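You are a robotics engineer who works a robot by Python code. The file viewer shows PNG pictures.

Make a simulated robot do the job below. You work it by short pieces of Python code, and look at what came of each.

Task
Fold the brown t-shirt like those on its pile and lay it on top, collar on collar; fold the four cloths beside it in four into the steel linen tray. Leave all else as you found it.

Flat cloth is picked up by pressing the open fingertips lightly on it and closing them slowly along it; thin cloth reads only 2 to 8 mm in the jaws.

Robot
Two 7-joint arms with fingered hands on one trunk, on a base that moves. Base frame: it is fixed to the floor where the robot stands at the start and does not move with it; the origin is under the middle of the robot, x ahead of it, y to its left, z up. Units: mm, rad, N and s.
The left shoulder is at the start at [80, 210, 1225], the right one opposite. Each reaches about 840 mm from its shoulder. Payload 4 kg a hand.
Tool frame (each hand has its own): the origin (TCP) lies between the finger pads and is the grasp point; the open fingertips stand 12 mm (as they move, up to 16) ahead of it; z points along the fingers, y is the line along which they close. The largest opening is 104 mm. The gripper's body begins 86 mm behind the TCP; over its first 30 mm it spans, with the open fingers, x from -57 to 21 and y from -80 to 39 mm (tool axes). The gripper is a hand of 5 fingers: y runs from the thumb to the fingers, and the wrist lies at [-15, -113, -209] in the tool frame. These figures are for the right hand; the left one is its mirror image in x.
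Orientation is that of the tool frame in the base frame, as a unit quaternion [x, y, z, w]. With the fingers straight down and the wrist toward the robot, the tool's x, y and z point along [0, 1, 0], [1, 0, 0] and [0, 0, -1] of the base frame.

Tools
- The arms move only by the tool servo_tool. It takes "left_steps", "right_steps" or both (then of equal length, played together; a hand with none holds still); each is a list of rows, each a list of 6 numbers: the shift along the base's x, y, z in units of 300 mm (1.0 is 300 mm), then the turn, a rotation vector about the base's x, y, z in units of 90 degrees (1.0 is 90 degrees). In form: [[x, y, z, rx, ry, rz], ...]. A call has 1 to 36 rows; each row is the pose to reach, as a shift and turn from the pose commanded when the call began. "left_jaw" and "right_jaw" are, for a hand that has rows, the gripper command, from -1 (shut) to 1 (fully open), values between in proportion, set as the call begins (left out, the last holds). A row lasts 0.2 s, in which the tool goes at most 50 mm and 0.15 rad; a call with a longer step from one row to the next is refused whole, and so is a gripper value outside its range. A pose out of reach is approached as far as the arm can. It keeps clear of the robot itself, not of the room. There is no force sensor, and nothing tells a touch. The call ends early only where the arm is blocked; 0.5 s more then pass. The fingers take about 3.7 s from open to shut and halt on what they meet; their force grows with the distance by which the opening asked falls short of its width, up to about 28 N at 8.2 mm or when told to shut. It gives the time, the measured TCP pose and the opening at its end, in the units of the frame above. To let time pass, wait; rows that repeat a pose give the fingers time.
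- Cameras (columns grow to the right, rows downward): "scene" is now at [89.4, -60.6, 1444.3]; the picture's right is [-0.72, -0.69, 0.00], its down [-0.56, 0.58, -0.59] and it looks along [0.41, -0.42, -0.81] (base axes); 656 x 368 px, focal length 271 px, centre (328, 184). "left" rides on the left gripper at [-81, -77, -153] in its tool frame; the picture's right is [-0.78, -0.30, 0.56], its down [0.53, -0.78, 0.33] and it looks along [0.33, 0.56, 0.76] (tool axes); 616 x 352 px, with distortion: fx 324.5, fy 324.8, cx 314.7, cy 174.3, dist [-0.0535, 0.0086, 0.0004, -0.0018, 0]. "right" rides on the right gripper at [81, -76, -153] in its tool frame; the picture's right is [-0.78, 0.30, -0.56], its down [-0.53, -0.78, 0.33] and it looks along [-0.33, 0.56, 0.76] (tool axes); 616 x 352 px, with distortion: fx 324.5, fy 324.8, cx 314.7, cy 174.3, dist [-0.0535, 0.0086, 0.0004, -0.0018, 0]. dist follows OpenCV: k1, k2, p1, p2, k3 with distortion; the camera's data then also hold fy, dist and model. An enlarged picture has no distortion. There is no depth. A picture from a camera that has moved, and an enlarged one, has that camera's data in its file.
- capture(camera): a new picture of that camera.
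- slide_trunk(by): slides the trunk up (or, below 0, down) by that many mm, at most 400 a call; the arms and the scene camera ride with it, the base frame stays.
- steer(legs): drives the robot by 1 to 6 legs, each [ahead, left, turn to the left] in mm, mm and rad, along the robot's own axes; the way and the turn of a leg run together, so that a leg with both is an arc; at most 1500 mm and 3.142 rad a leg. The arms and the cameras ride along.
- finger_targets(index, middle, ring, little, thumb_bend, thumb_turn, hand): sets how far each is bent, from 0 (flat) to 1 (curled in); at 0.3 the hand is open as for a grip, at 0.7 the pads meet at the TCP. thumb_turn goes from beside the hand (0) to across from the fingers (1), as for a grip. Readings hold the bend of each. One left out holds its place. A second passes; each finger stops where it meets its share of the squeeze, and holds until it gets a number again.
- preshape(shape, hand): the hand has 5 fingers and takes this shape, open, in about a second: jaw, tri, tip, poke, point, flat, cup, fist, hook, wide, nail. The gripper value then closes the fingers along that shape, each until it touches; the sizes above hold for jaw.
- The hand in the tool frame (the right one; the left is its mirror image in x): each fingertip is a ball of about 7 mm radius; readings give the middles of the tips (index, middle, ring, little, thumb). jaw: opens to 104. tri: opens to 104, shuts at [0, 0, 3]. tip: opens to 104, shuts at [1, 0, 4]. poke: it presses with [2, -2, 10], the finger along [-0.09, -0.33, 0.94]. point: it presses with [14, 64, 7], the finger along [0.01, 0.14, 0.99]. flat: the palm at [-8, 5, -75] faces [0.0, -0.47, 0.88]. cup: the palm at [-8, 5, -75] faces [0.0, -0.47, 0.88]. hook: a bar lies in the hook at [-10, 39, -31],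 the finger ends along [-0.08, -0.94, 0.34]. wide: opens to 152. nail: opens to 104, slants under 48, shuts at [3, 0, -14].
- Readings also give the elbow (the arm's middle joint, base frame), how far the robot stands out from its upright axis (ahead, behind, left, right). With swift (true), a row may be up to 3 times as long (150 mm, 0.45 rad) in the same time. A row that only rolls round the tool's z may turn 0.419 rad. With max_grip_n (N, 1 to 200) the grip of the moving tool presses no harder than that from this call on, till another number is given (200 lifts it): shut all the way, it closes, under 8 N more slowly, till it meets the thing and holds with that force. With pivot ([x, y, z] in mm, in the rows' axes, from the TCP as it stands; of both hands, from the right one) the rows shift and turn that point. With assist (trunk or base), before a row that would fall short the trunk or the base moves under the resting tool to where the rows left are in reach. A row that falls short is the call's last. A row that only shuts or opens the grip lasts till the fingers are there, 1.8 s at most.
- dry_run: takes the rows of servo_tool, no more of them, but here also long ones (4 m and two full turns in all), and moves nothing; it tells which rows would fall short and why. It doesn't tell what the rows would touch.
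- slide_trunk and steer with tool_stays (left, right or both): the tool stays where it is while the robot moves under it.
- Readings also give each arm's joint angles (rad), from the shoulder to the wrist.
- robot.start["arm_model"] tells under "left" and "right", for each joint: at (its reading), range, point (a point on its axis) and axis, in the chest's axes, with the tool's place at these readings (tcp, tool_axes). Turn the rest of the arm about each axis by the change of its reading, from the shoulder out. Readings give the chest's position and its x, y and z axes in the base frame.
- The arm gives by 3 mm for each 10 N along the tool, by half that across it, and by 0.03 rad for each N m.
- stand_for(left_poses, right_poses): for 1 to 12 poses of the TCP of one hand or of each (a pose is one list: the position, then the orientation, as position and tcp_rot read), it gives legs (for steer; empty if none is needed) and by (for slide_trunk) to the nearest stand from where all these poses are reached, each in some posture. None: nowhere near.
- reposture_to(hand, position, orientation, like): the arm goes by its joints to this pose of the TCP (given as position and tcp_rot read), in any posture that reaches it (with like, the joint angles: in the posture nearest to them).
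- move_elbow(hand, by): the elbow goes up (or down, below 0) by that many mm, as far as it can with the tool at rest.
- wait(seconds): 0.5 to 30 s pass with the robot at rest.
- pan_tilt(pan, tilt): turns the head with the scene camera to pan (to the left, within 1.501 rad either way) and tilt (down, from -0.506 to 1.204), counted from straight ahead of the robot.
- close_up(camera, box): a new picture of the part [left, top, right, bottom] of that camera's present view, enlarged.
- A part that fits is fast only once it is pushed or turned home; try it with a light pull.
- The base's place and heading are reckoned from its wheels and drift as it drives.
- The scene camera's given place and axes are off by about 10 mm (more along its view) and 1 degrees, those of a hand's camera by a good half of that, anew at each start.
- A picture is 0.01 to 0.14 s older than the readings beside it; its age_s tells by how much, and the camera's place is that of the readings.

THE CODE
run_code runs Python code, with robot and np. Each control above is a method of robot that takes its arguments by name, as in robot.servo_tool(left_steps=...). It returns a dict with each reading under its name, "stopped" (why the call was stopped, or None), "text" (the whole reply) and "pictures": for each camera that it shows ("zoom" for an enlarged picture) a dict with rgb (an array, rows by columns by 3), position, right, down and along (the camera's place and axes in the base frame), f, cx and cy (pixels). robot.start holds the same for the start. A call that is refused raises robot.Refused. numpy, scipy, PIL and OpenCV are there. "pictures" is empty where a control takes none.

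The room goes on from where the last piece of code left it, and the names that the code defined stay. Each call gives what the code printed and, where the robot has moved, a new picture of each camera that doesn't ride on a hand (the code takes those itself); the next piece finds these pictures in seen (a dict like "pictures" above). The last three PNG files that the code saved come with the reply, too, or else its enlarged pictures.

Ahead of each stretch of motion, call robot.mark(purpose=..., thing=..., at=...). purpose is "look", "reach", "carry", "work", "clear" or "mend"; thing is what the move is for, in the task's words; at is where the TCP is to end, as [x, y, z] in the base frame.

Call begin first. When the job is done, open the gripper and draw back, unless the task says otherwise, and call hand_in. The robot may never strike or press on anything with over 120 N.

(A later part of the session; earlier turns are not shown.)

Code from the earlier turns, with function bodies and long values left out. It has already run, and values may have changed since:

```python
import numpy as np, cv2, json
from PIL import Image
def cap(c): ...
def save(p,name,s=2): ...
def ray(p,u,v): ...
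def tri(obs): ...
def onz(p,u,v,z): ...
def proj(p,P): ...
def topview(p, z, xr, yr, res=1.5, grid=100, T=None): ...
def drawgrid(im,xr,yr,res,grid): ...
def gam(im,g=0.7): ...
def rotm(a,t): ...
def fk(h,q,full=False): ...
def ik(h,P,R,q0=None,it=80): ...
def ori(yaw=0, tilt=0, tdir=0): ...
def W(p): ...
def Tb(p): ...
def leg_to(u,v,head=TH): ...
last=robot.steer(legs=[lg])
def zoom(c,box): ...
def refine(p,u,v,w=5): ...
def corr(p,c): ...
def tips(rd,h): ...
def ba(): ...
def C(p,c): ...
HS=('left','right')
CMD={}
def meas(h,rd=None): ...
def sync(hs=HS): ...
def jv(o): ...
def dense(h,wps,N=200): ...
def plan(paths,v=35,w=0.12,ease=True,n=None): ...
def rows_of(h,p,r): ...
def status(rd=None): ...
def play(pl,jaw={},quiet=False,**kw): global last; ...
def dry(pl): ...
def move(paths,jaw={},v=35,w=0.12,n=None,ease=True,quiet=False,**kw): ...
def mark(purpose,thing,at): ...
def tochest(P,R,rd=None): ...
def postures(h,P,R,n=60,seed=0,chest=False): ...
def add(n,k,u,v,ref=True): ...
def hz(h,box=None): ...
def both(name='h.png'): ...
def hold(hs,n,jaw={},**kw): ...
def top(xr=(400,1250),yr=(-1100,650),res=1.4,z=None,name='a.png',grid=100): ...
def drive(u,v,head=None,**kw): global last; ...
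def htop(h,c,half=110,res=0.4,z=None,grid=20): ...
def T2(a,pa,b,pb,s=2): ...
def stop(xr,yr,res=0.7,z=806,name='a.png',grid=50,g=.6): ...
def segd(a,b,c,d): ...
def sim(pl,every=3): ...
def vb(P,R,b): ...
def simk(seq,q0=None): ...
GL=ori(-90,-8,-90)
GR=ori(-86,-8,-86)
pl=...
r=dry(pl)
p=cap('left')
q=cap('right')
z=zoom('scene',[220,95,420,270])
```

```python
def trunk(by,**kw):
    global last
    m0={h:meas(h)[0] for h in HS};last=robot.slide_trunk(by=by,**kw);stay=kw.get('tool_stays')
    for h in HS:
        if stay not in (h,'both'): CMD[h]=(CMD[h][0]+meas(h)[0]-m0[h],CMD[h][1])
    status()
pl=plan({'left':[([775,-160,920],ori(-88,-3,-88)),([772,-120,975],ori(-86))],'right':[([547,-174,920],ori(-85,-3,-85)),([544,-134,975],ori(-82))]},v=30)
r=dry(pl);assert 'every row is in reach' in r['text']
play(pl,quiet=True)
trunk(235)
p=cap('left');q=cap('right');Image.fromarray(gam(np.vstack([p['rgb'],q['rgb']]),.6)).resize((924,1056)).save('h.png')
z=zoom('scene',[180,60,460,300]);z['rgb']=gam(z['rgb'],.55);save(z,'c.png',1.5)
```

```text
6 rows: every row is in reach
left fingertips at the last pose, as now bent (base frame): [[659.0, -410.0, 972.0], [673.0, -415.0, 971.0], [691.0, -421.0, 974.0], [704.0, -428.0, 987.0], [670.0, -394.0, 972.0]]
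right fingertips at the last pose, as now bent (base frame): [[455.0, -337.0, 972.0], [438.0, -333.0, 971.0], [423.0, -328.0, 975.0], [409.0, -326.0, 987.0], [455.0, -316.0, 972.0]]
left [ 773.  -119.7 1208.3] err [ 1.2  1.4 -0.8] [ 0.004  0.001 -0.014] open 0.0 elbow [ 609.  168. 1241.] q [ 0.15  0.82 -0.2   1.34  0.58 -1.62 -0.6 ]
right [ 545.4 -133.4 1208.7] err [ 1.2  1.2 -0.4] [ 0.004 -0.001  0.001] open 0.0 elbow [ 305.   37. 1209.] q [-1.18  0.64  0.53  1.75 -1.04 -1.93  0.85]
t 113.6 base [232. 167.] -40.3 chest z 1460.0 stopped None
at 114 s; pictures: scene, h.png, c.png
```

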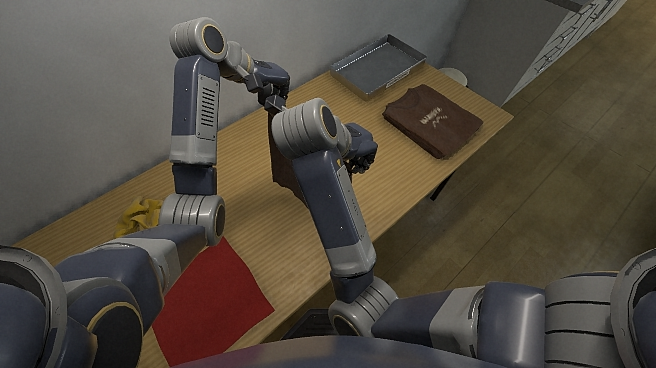

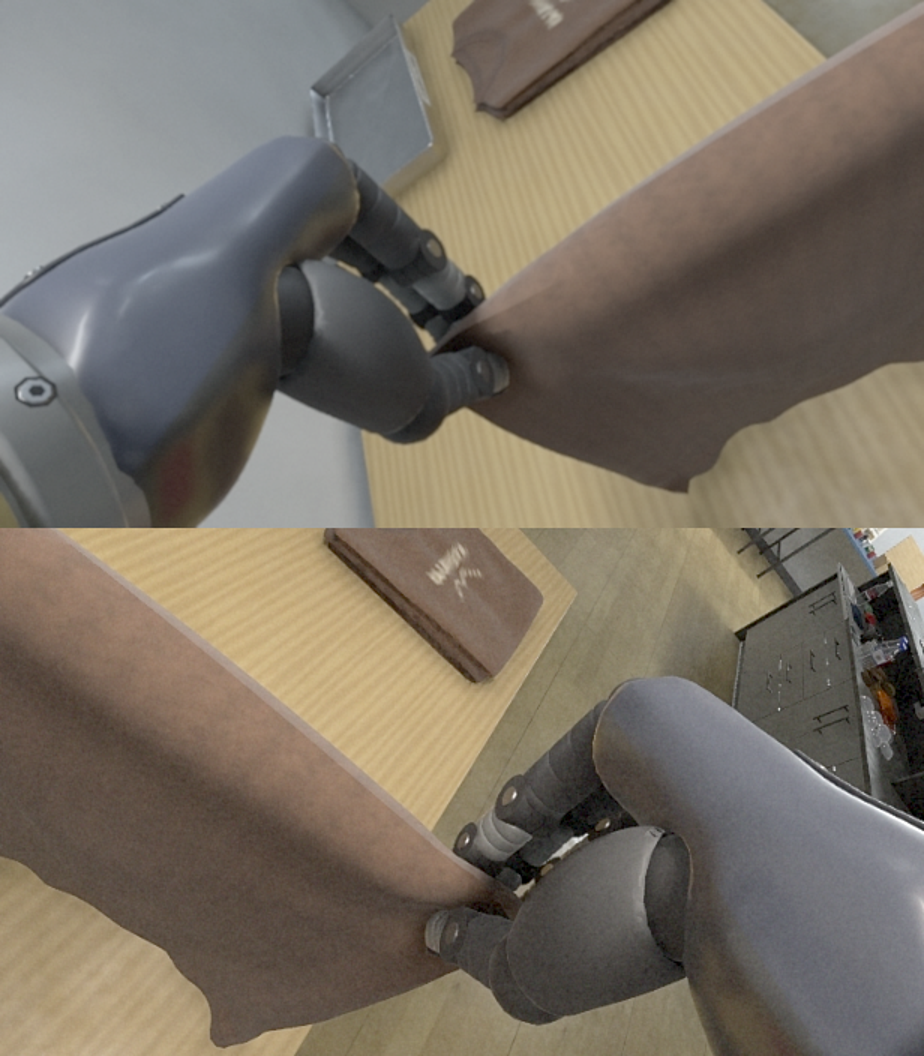

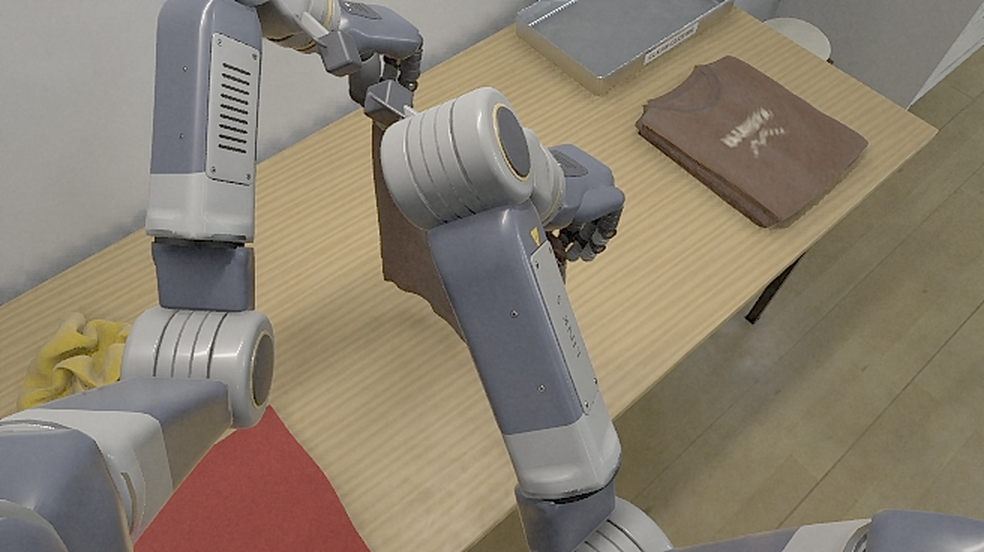

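```python
def pair(M,ang,tilt=0,sep=228,toe=(0,0)):
    d=np.array([-np.sin(np.radians(ang)),np.cos(np.radians(ang)),0]);M=np.array(M,float)
    return {'left':(M+d*sep/2,ori(ang+toe[0],tilt,ang)),'right':(M-d*sep/2,ori(ang+toe[1],tilt,ang))}
def pairs(l): return {h:[p[h] for p in l] for h in HS}
TOE=(0,4)
pl=plan(pairs([pair([659,-150,1210],-71,4,toe=TOE),pair([659,-173,1212],-55,8,toe=TOE),pair([659,-195,1214],-40.3,12,toe=TOE)]),v=30,w=0.1)
r=dry(pl);assert 'every row is in reach' in r['text']
play(pl,quiet=True)
drive(190,-770,0)
z=zoom('scene',[200,60,460,260]);z['rgb']=gam(z['rgb'],.55);save(z,'c.png',1.5);Zc=C(z,'scene')
p=cap('left');q=cap('right');Image.fromarray(gam(np.vstack([p['rgb'],q['rgb']]),.6)).resize((924,1056)).save('h.png');Lc=C(p,'left');Rc=C(q,'right')
Zs=stop((420,1000),(-1050,-500),z=831)
```

```text
10 rows: every row is in reach
left fingertips at the last pose, as now bent (base frame): [[629.0, -389.0, 1211.0], [643.0, -381.0, 1210.0], [659.0, -372.0, 1214.0], [672.0, -365.0, 1227.0], [626.0, -368.0, 1208.0]]
right fingertips at the last pose, as now bent (base frame): [[435.0, -485.0, 1212.0], [421.0, -494.0, 1211.0], [406.0, -502.0, 1215.0], [393.0, -507.0, 1227.0], [420.0, -471.0, 1207.0]]
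left [ 755.5 -635.9 1214.1] err [-0.2  2.1  0.2] [ 0.008  0.004 -0.011] open 0.0 elbow [ 403. -539. 1184.] q [-0.04  0.48 -0.25  1.83 -0.12 -1.48  0.26]
right [ 753.9 -864.4 1214.8] err [-0.3  1.2  1.1] [0.002 0.002 0.002] open 0.0 elbow [ 377. -849. 1197.] q [-0.76  0.56  0.69  1.84 -0.3  -1.4  -0.17]
t 121.8 base [ 198. -750.] -0.3 chest z 1459.0 stopped None
at 123 s; pictures: scene, c.png, h.png, a.png
```

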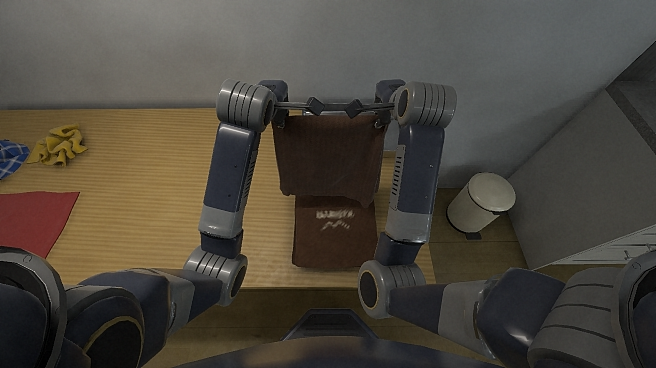

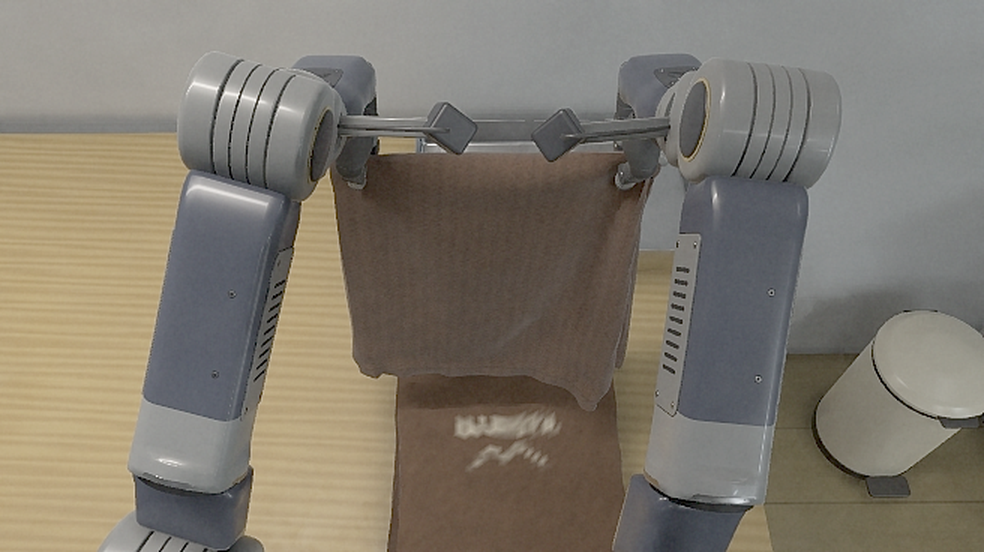

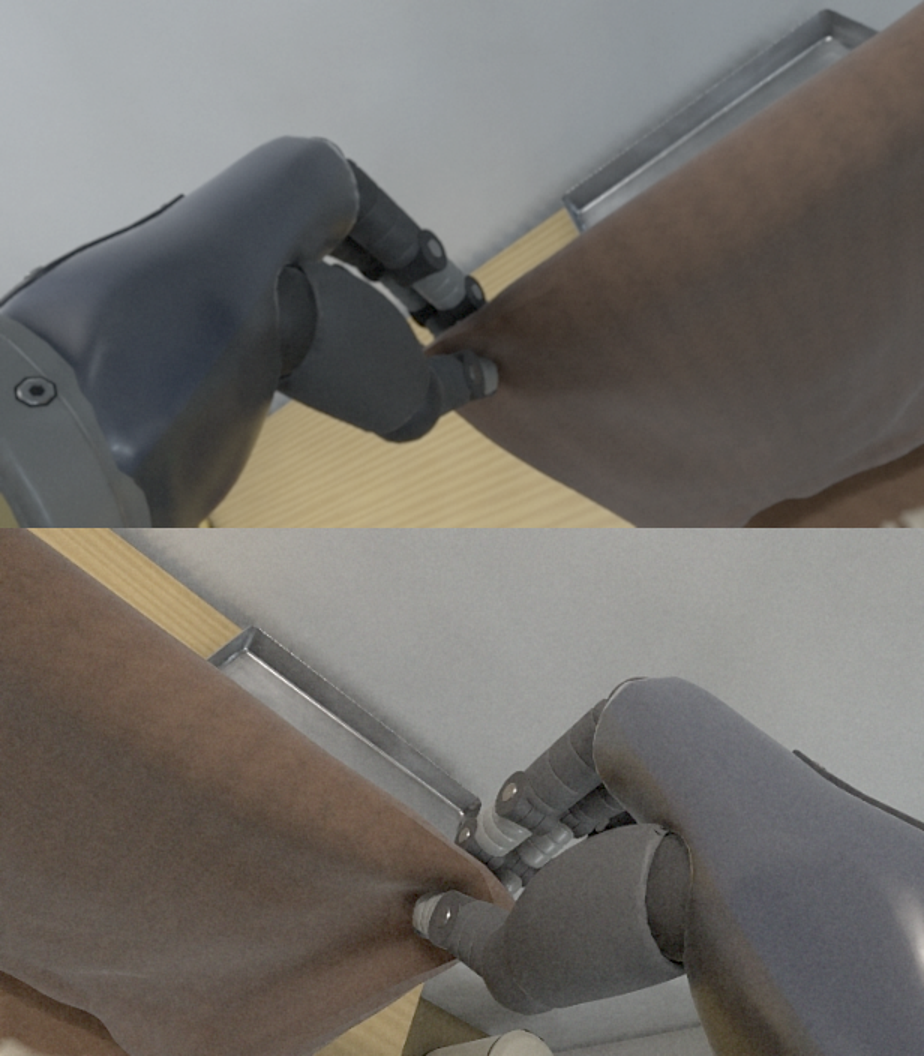

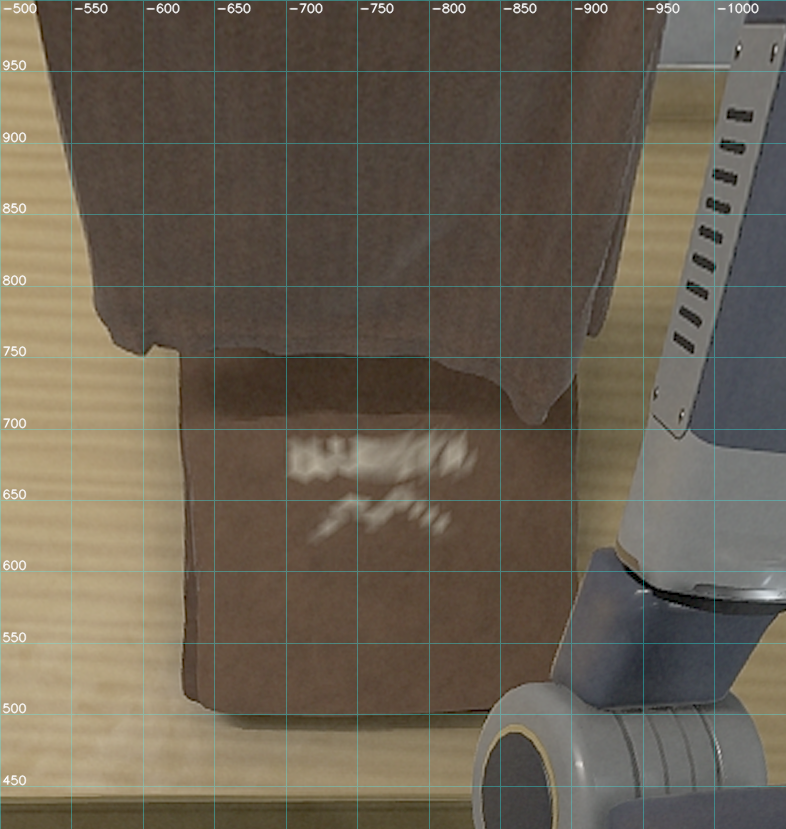

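```python
def pm(u,z,tilt): return pair([u,-752-(851-u)*0.045,z],2.5,tilt,toe=TOE)
A=[pm(860,1205,16),pm(912,1178,20)];B=[pm(850,1142,22),pm(778,1085,24),pm(695,1000,24),pm(615,918,24)];Cc=[pm(550,872,24),pm(528,856,24)]
pl=plan(pairs(A+B+Cc),v=30);dry(pl);sim(pl,5)
```

```text
26 rows: every row is in reach
left fingertips at the last pose, as now bent (base frame): [[225.0, -810.0, 854.0], [233.0, -796.0, 853.0], [238.0, -779.0, 857.0], [239.0, -763.0, 869.0], [213.0, -795.0, 846.0]]
right fingertips at the last pose, as now bent (base frame): [[152.0, -1014.0, 854.0], [143.0, -1029.0, 854.0], [138.0, -1045.0, 858.0], [131.0, -1057.0, 869.0], [135.0, -1008.0, 847.0]]
0  l [ 766. -638. 1214.] e0/0.00 elb[ 206.  209. -272.] q4 1.79 q6 -1.45 | r [ 766. -866. 1214.] e0/0.00 elb[ 183.  -97. -258.] q4 1.79 q6 -1.36 | gap 24 4 4
5  l [ 891. -636. 1192.] e0/0.00 elb[ 260.  205. -239.] q4 1.28 q6 -1.07 | r [ 901. -864. 1192.] e0/0.00 elb[ 254.  -97. -216.] q4 1.23 q6 -0.96 | gap 24 4 4
10  l [ 813. -640. 1118.] e0/0.00 elb[ 156.  212. -290.] q4 1.53 q6 -0.88 | r [ 823. -867. 1118.] e0/0.00 elb[ 151. -131. -281.] q4 1.50 q6 -0.78 | gap 24 4 4
15  l [ 712. -644. 1024.] e0/0.00 elb[  40.  220. -298.] q4 1.59 q6 -0.61 | r [ 722. -872. 1024.] e0/0.00 elb[  45. -235. -297.] q4 1.59 q6 -0.49 | gap 24 4 4
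20  l [ 617. -648.  924.] e0/0.00 elb[ -30.  223. -280.] q4 1.42 q6 -0.44 | r [ 627. -876.  924.] e0/0.00 elb[ -17. -272. -278.] q4 1.44 q6 -0.28 | gap 24 4 4
25  l [ 523. -653.  856.] e0/0.00 elb[ -52.  248. -269.] q4 1.20 q6 -0.64 | r [ 533. -880.  856.] e0/0.00 elb[ -32. -307. -261.] q4 1.24 q6 -0.53 | gap 24 4 4
at 123 s; pictures: scene
```

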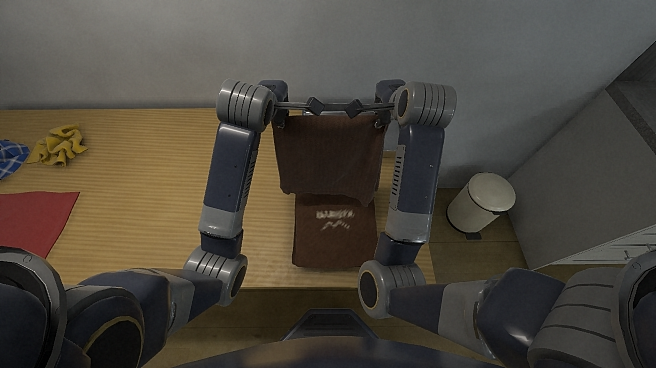

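```python
move(pairs(A),v=26)
z=zoom('scene',[250,80,420,230]);Zc=C(z,'scene');Image.fromarray(gam(z['rgb'],.55)).resize((1312,736)).save('c.png')
Zs=stop((420,1000),(-1050,-500),z=831)
```

```text
left [ 906.4 -634.6 1178.4] err [-0.6  0.8  0.4] [ 0.007  0.004 -0.012] open 0.0 elbow [ 461. -545. 1218.] q [-0.06  0.71 -0.23  1.23 -0.17 -0.97  0.36]
right [ 917.3 -863.4 1178.4] err [ 0.3 -0.3  0.4] [0.001 0.006 0.003] open 0.0 elbow [ 457. -851. 1242.] q [-0.49  0.82  0.65  1.17 -0.23 -0.88 -0.3 ]
t 126.2 base [ 198. -750.] -0.3 chest z 1458.9 stopped None
at 127 s; pictures: scene, c.png, a.png
```

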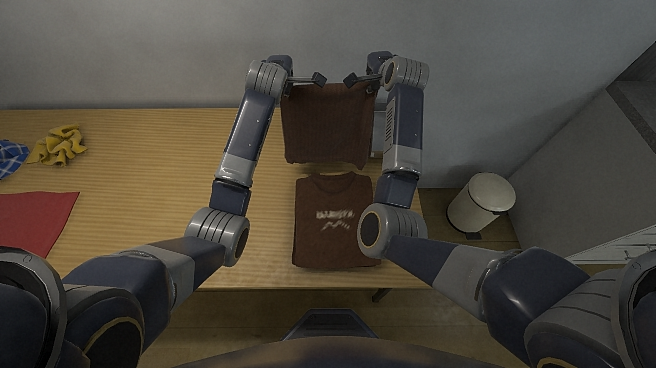

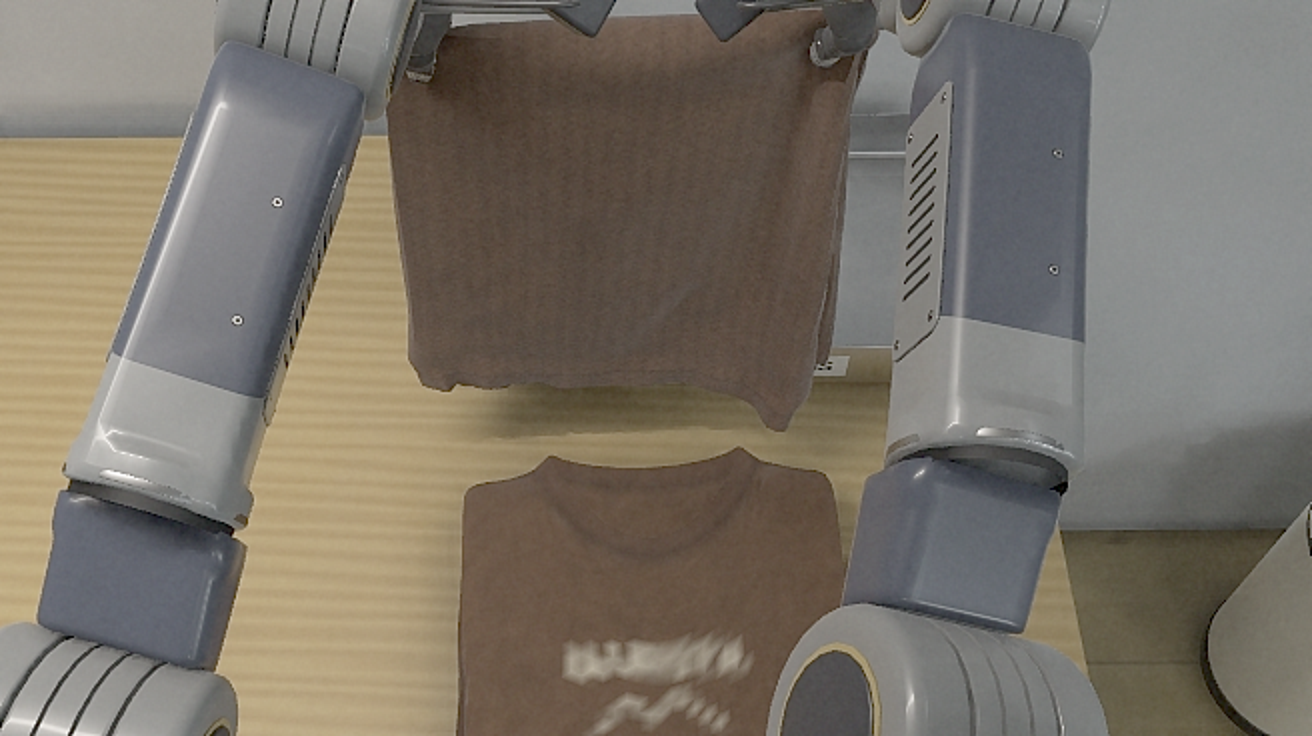

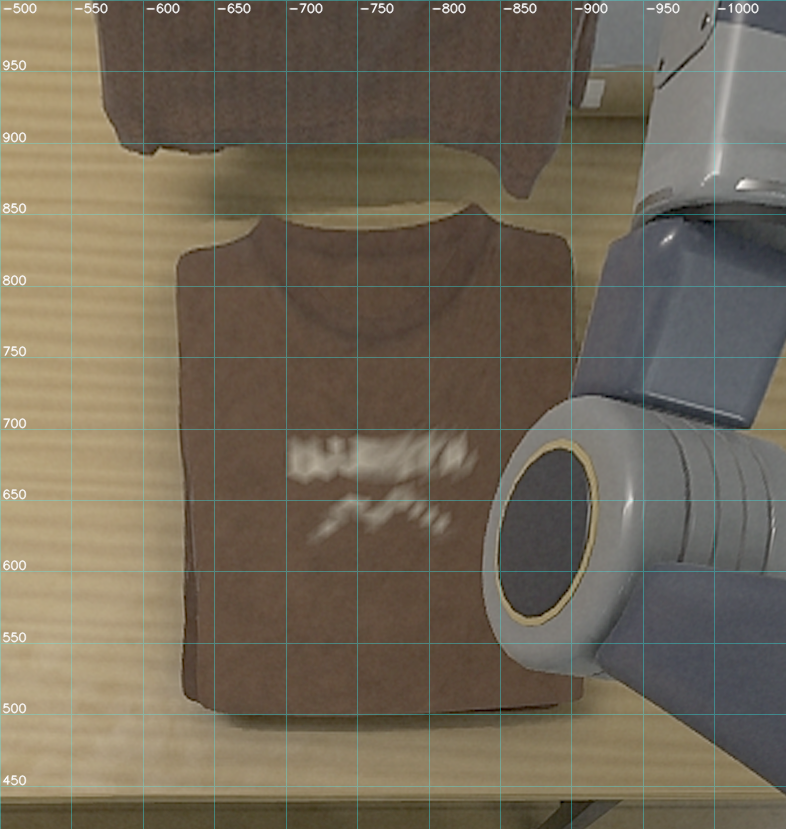

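```python
def pm(u,z,tilt): return pair([u,-761-(854-u)*0.035,z],2.2,tilt,toe=TOE)
move(pairs([pm(892,1150,22),pm(838,1118,23),pm(775,1075,24),pm(693,995,24),pm(620,922,24)]),v=24)
z=zoom('scene',[250,140,420,290]);Image.fromarray(gam(z['rgb'],.55)).resize((1312,736)).save('c.png')
Zs=stop((420,1000),(-1050,-500),z=842)
p=cap('left');q=cap('right');Image.fromarray(gam(np.vstack([p['rgb'],q['rgb']]),.6)).resize((924,1056)).save('h.png')
```

```text
left [ 614.7 -654.3  923.2] err [-0.9  1.   1.2] [ 0.014  0.007 -0.009] open 0.0 elbow [ 175. -521. 1179.] q [-0.1  -0.3  -0.34  1.42 -1.4  -0.46  1.51]
right [ 623.4 -882.7  922.8] err [-0.9  0.4  0.8] [ 0.002  0.002 -0.002] open 0.0 elbow [  175. -1010.  1182.] q [-0.48 -0.33  0.11  1.45 -1.24 -0.25  1.37]
t 132.6 base [ 198. -750.] -0.3 chest z 1459.3 stopped None
at 133 s; pictures: scene, c.png, a.png, h.png
```

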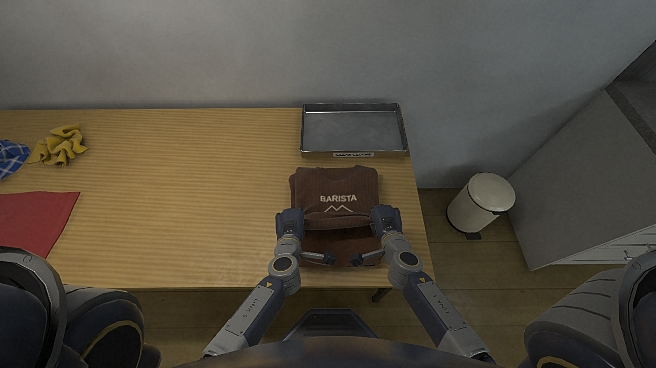

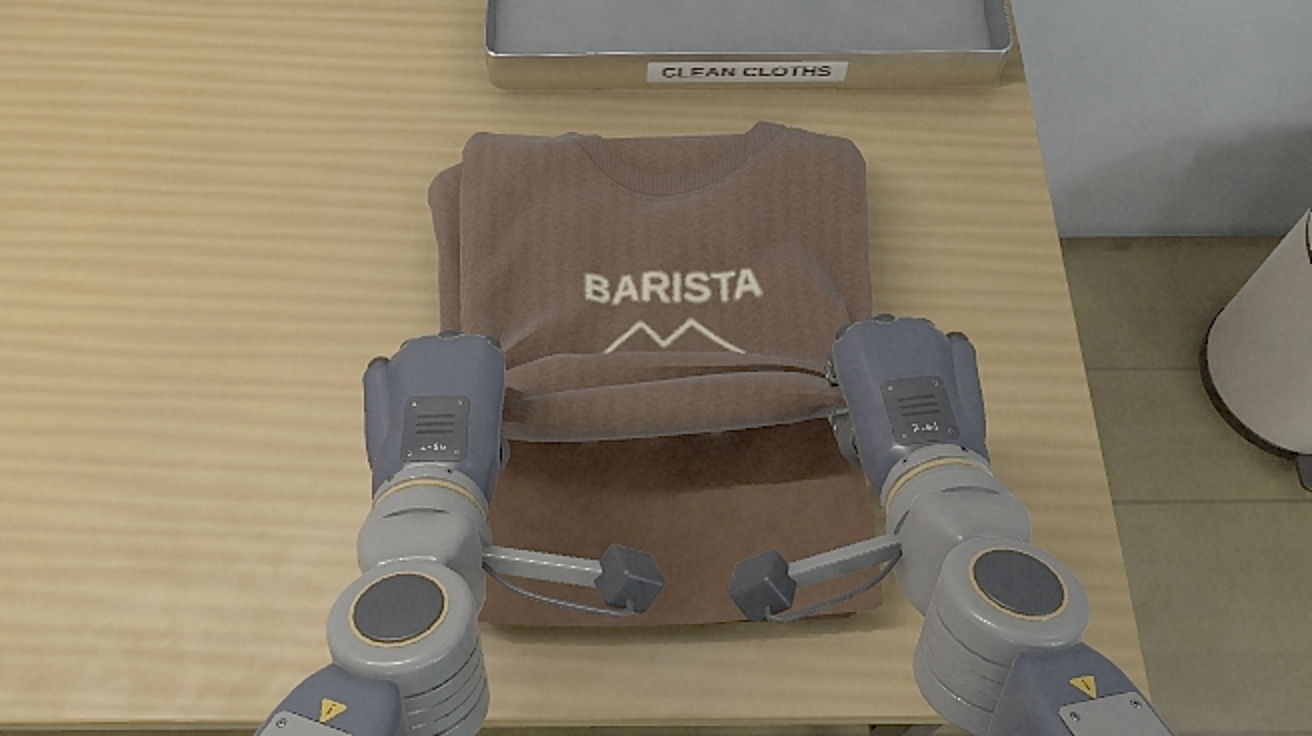

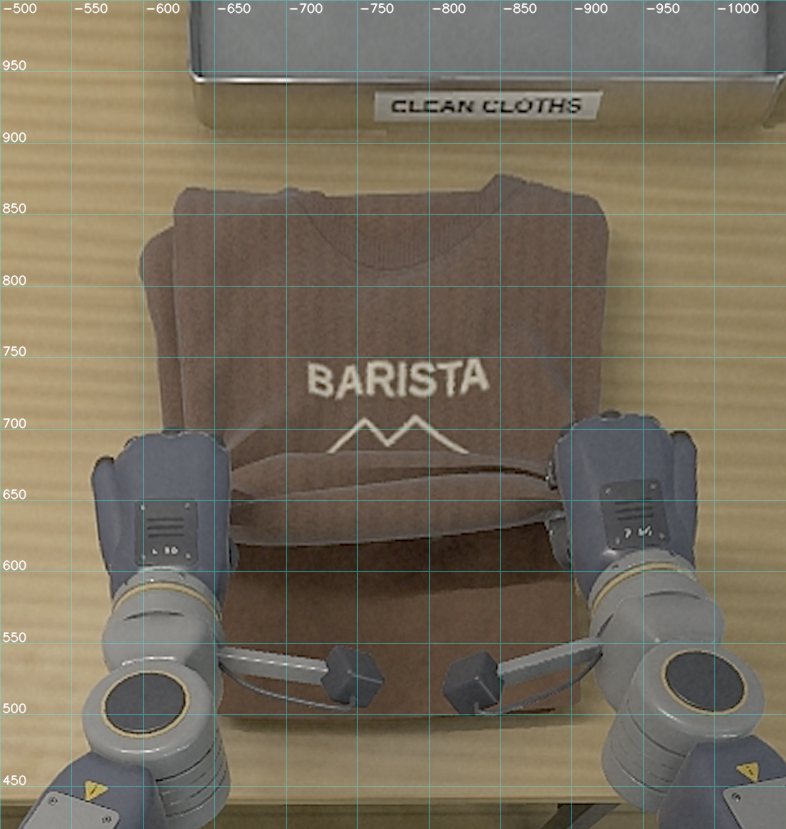

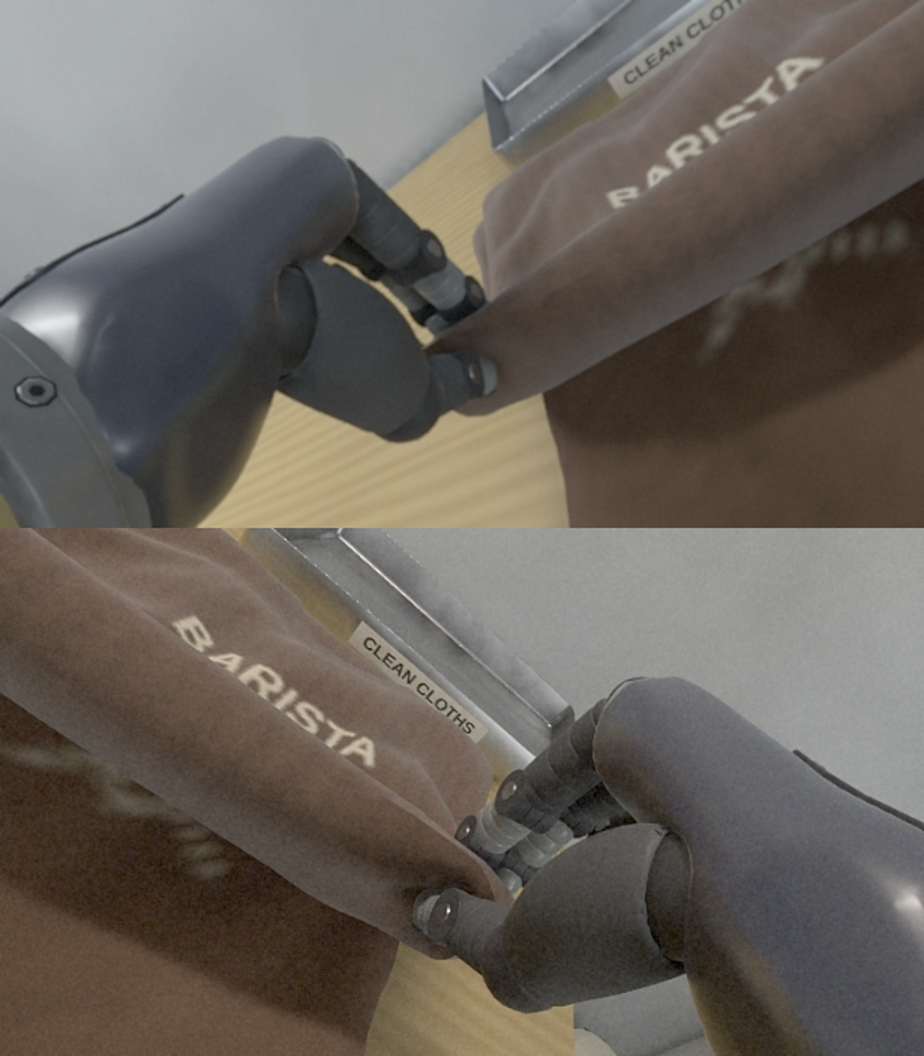

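```python
def pm(u,z,tilt): return pair([u,-768,z],2.2,tilt,toe=TOE)
move(pairs([pm(580,915,25),pm(552,895,28),pm(538,872,30)]),v=14)
z=zoom('scene',[250,140,420,290]);Image.fromarray(gam(z['rgb'],.55)).resize((1312,736)).save('c.png');Zc=C(z,'scene')
Zs=stop((420,1000),(-1050,-500),z=850)
p=cap('left');q=cap('right');Image.fromarray(gam(np.vstack([p['rgb'],q['rgb']]),.6)).resize((924,1056)).save('h.png');Lc=C(p,'left');Rc=C(q,'right')
```

```text
left [ 532.6 -653.3  872. ] err [-1.   0.8  0. ] [ 0.009  0.003 -0.007] open 0.0 elbow [ 159. -488. 1189.] q [-0.34 -0.39 -0.32  1.18 -1.97 -0.74  2.26]
right [ 541.7 -881.5  873.3] err [-0.7  0.4  1.3] [0.001 0.004 0.003] open 0.0 elbow [  169. -1059.  1198.] q [-0.75 -0.45  0.03  1.23 -2.   -0.63  2.34]
t 135.6 base [ 198. -750.] -0.3 chest z 1459.1 stopped None
at 136 s; pictures: scene, c.png, a.png, h.png
```

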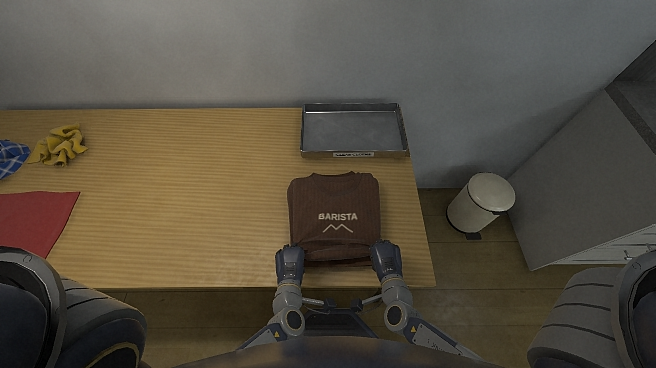

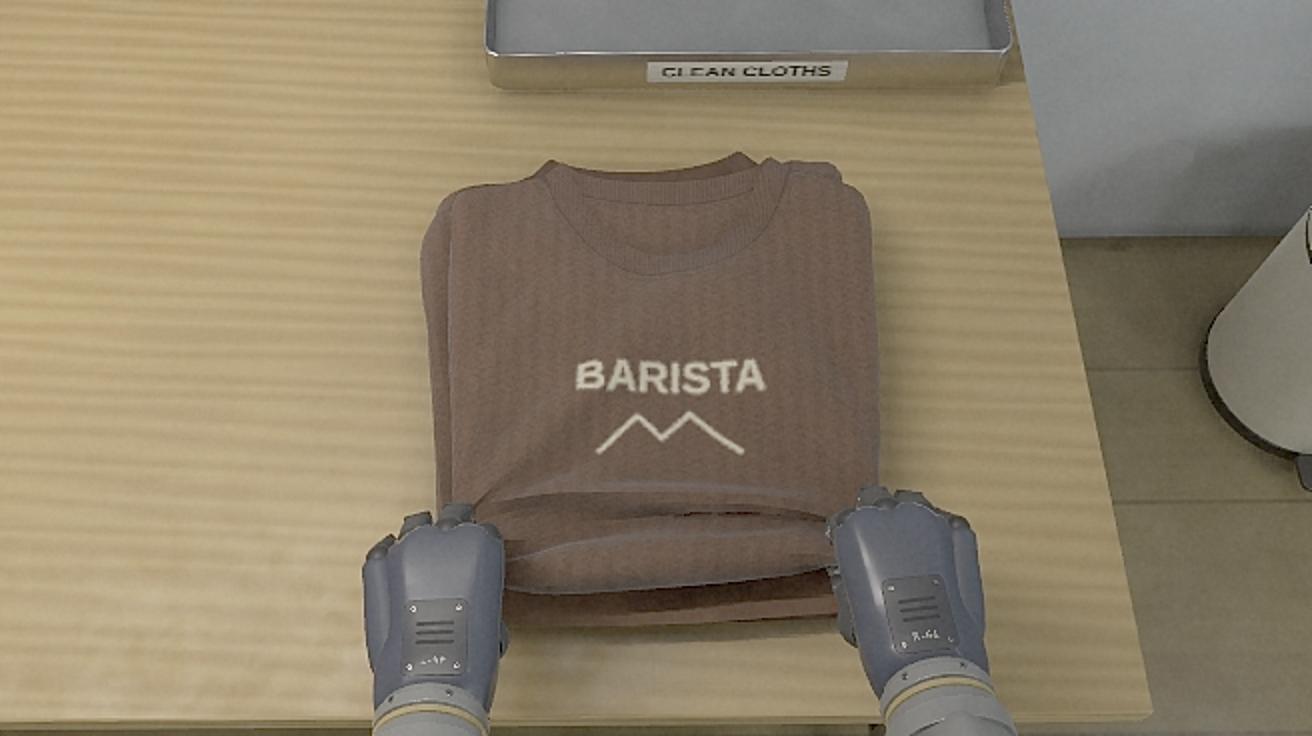

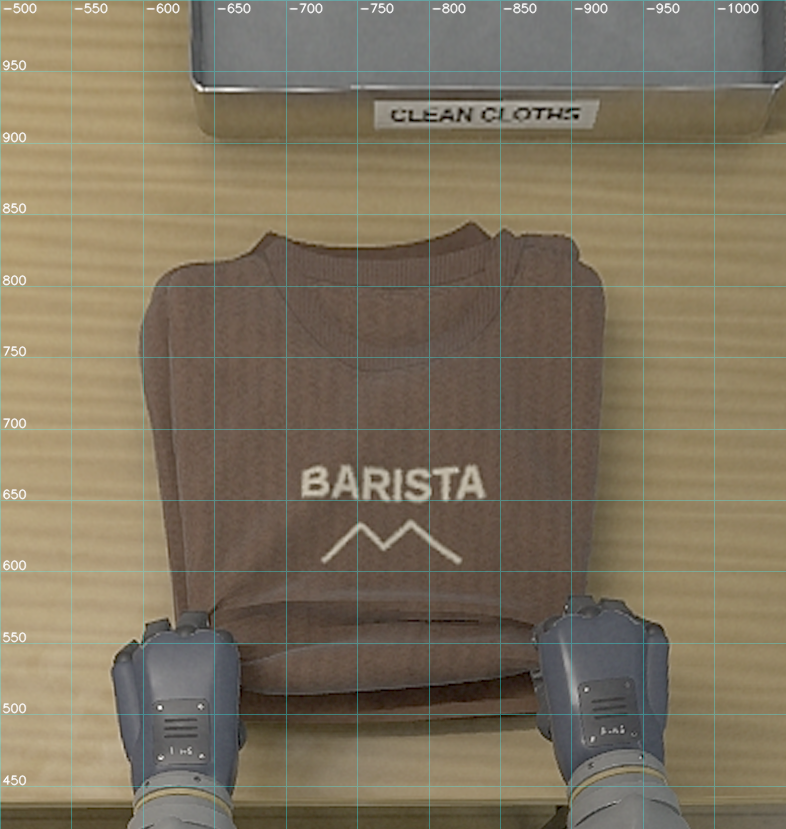

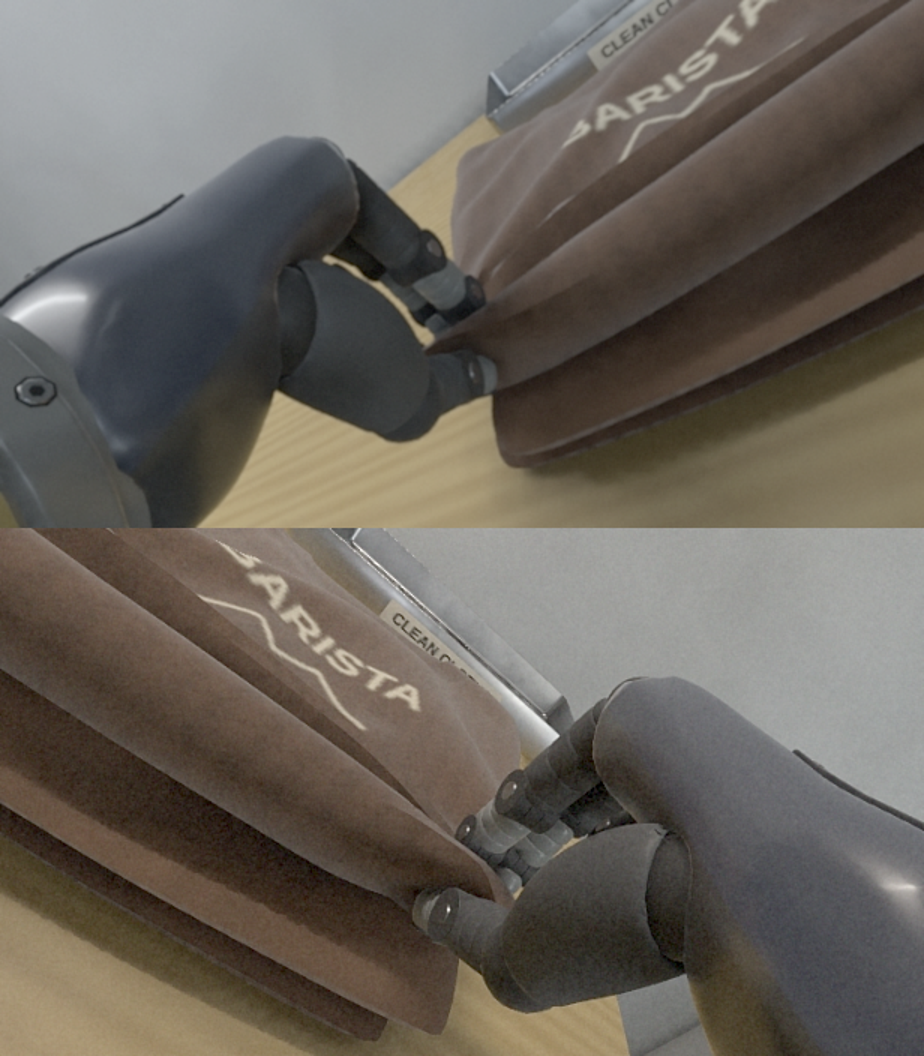

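```python
mark('clear','folded brown t-shirt',[480,-768,900])
move(pairs([pm(540,868,34),pm(541,866,36)]),n=8,ease=False,jaw={'left':52,'right':52})
z=zoom('scene',[250,140,420,290]);Image.fromarray(gam(z['rgb'],.55)).resize((984,552)).save('c.png')
p=cap('left');q=cap('right');Image.fromarray(gam(np.vstack([p['rgb'],q['rgb']]),.6)).resize((924,1056)).save('h.png');Lc=C(p,'left');Rc=C(q,'right')
```

```text
left [ 534.4 -653.   867.1] err [-2.2  1.1  1.1] [ 0.011  0.005 -0.005] open 51.4 elbow [ 177. -486. 1182.] q [-0.4  -0.33 -0.34  1.03 -2.06 -0.9   2.41]
right [ 544.  -881.4  867.9] err [-1.3  0.5  1.9] [0.006 0.    0.007] open 51.1 elbow [  187. -1059.  1191.] q [-0.84 -0.4   0.04  1.09 -2.11 -0.81  2.51]
t 137.8 base [ 198. -750.] -0.3 chest z 1459.2 stopped None
at 138 s; pictures: scene, c.png, h.png
```

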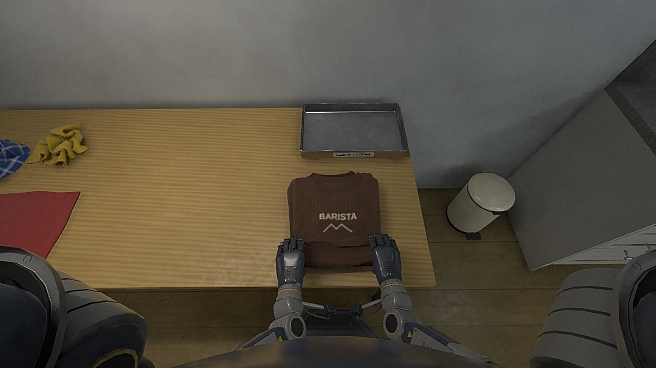

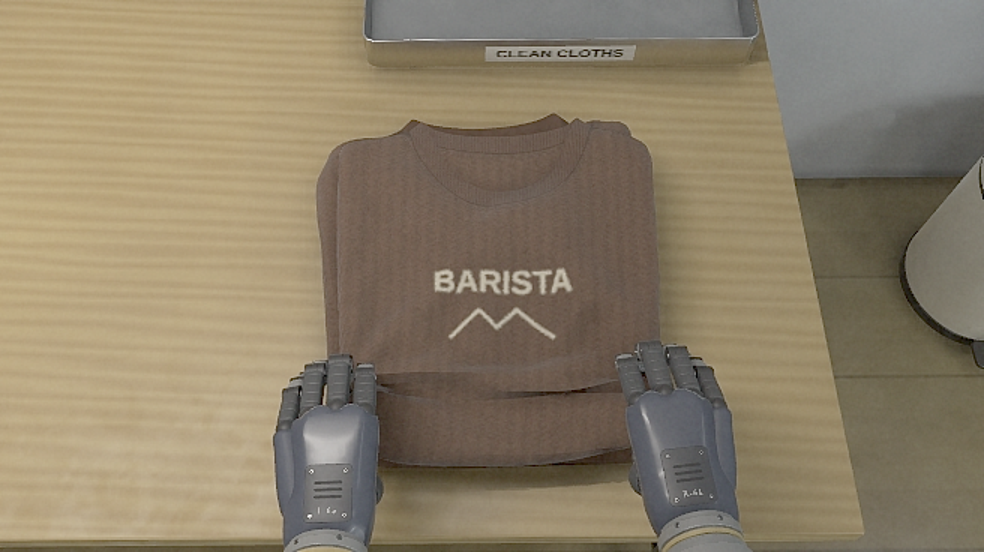

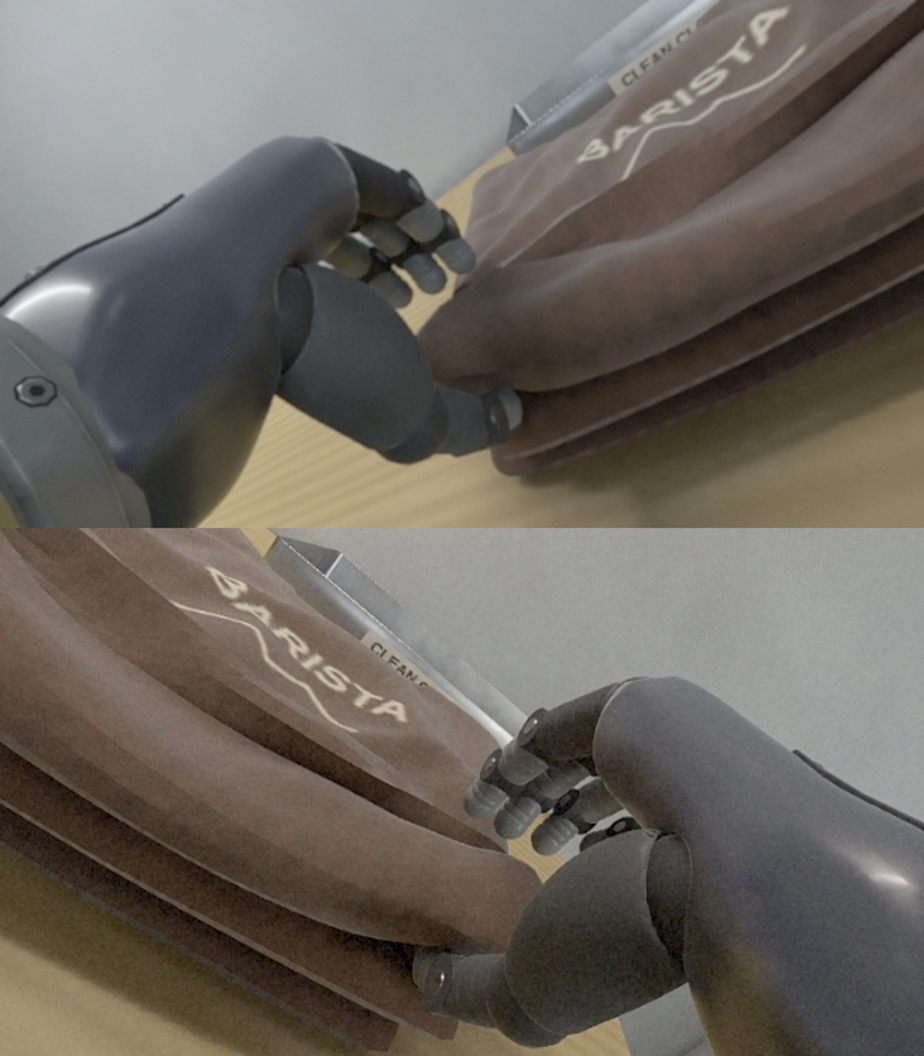

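```python
pl=plan(pairs([pair([520,-768,866],2.2,32,244,TOE),pair([505,-768,875],2.2,24,300,TOE),pair([520,-768,930],2.2,10,420,TOE)]),v=22)
r=dry(pl);assert 'every row is in reach' in r['text']
play(pl)
z=zoom('scene',[250,140,420,290]);Image.fromarray(gam(z['rgb'],.55)).resize((1312,736)).save('c.png');Zc=C(z,'scene')
Zs=stop((420,1000),(-1050,-500),z=850)
p=cap('left');q=cap('right');Image.fromarray(gam(np.vstack([p['rgb'],q['rgb']]),.6)).resize((924,1056)).save('h.png');Lc=C(p,'left');Rc=C(q,'right')
```

```text
8 rows: every row is in reach
left fingertips at the last pose, as now bent (base frame): [[282.0, -730.0, 932.0], [288.0, -715.0, 932.0], [294.0, -699.0, 936.0], [299.0, -686.0, 949.0], [223.0, -701.0, 922.0]]
right fingertips at the last pose, as now bent (base frame): [[137.0, -1110.0, 933.0], [132.0, -1126.0, 933.0], [128.0, -1142.0, 937.0], [122.0, -1156.0, 949.0], [73.0, -1097.0, 922.0]]
left [ 510.5 -557.5  930.3] err [-1.4  0.6  0.3] [ 0.009  0.004 -0.013] open 52.4 elbow [ 103. -448. 1234.] q [-0.48 -0.66  0.11  1.76 -0.66 -0.43  0.96]
right [ 527.3 -977.9  930.9] err [-0.7 -0.1  0.9] [ 0.002 -0.    -0.   ] open 51.8 elbow [  165. -1156.  1263.] q [-1.09 -0.8   0.43  1.72 -0.62 -0.42  1.26]
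t 140.3 base [ 198. -750.] -0.3 chest z 1459.4 stopped None
at 140 s; pictures: scene, c.png, a.png, h.png
```

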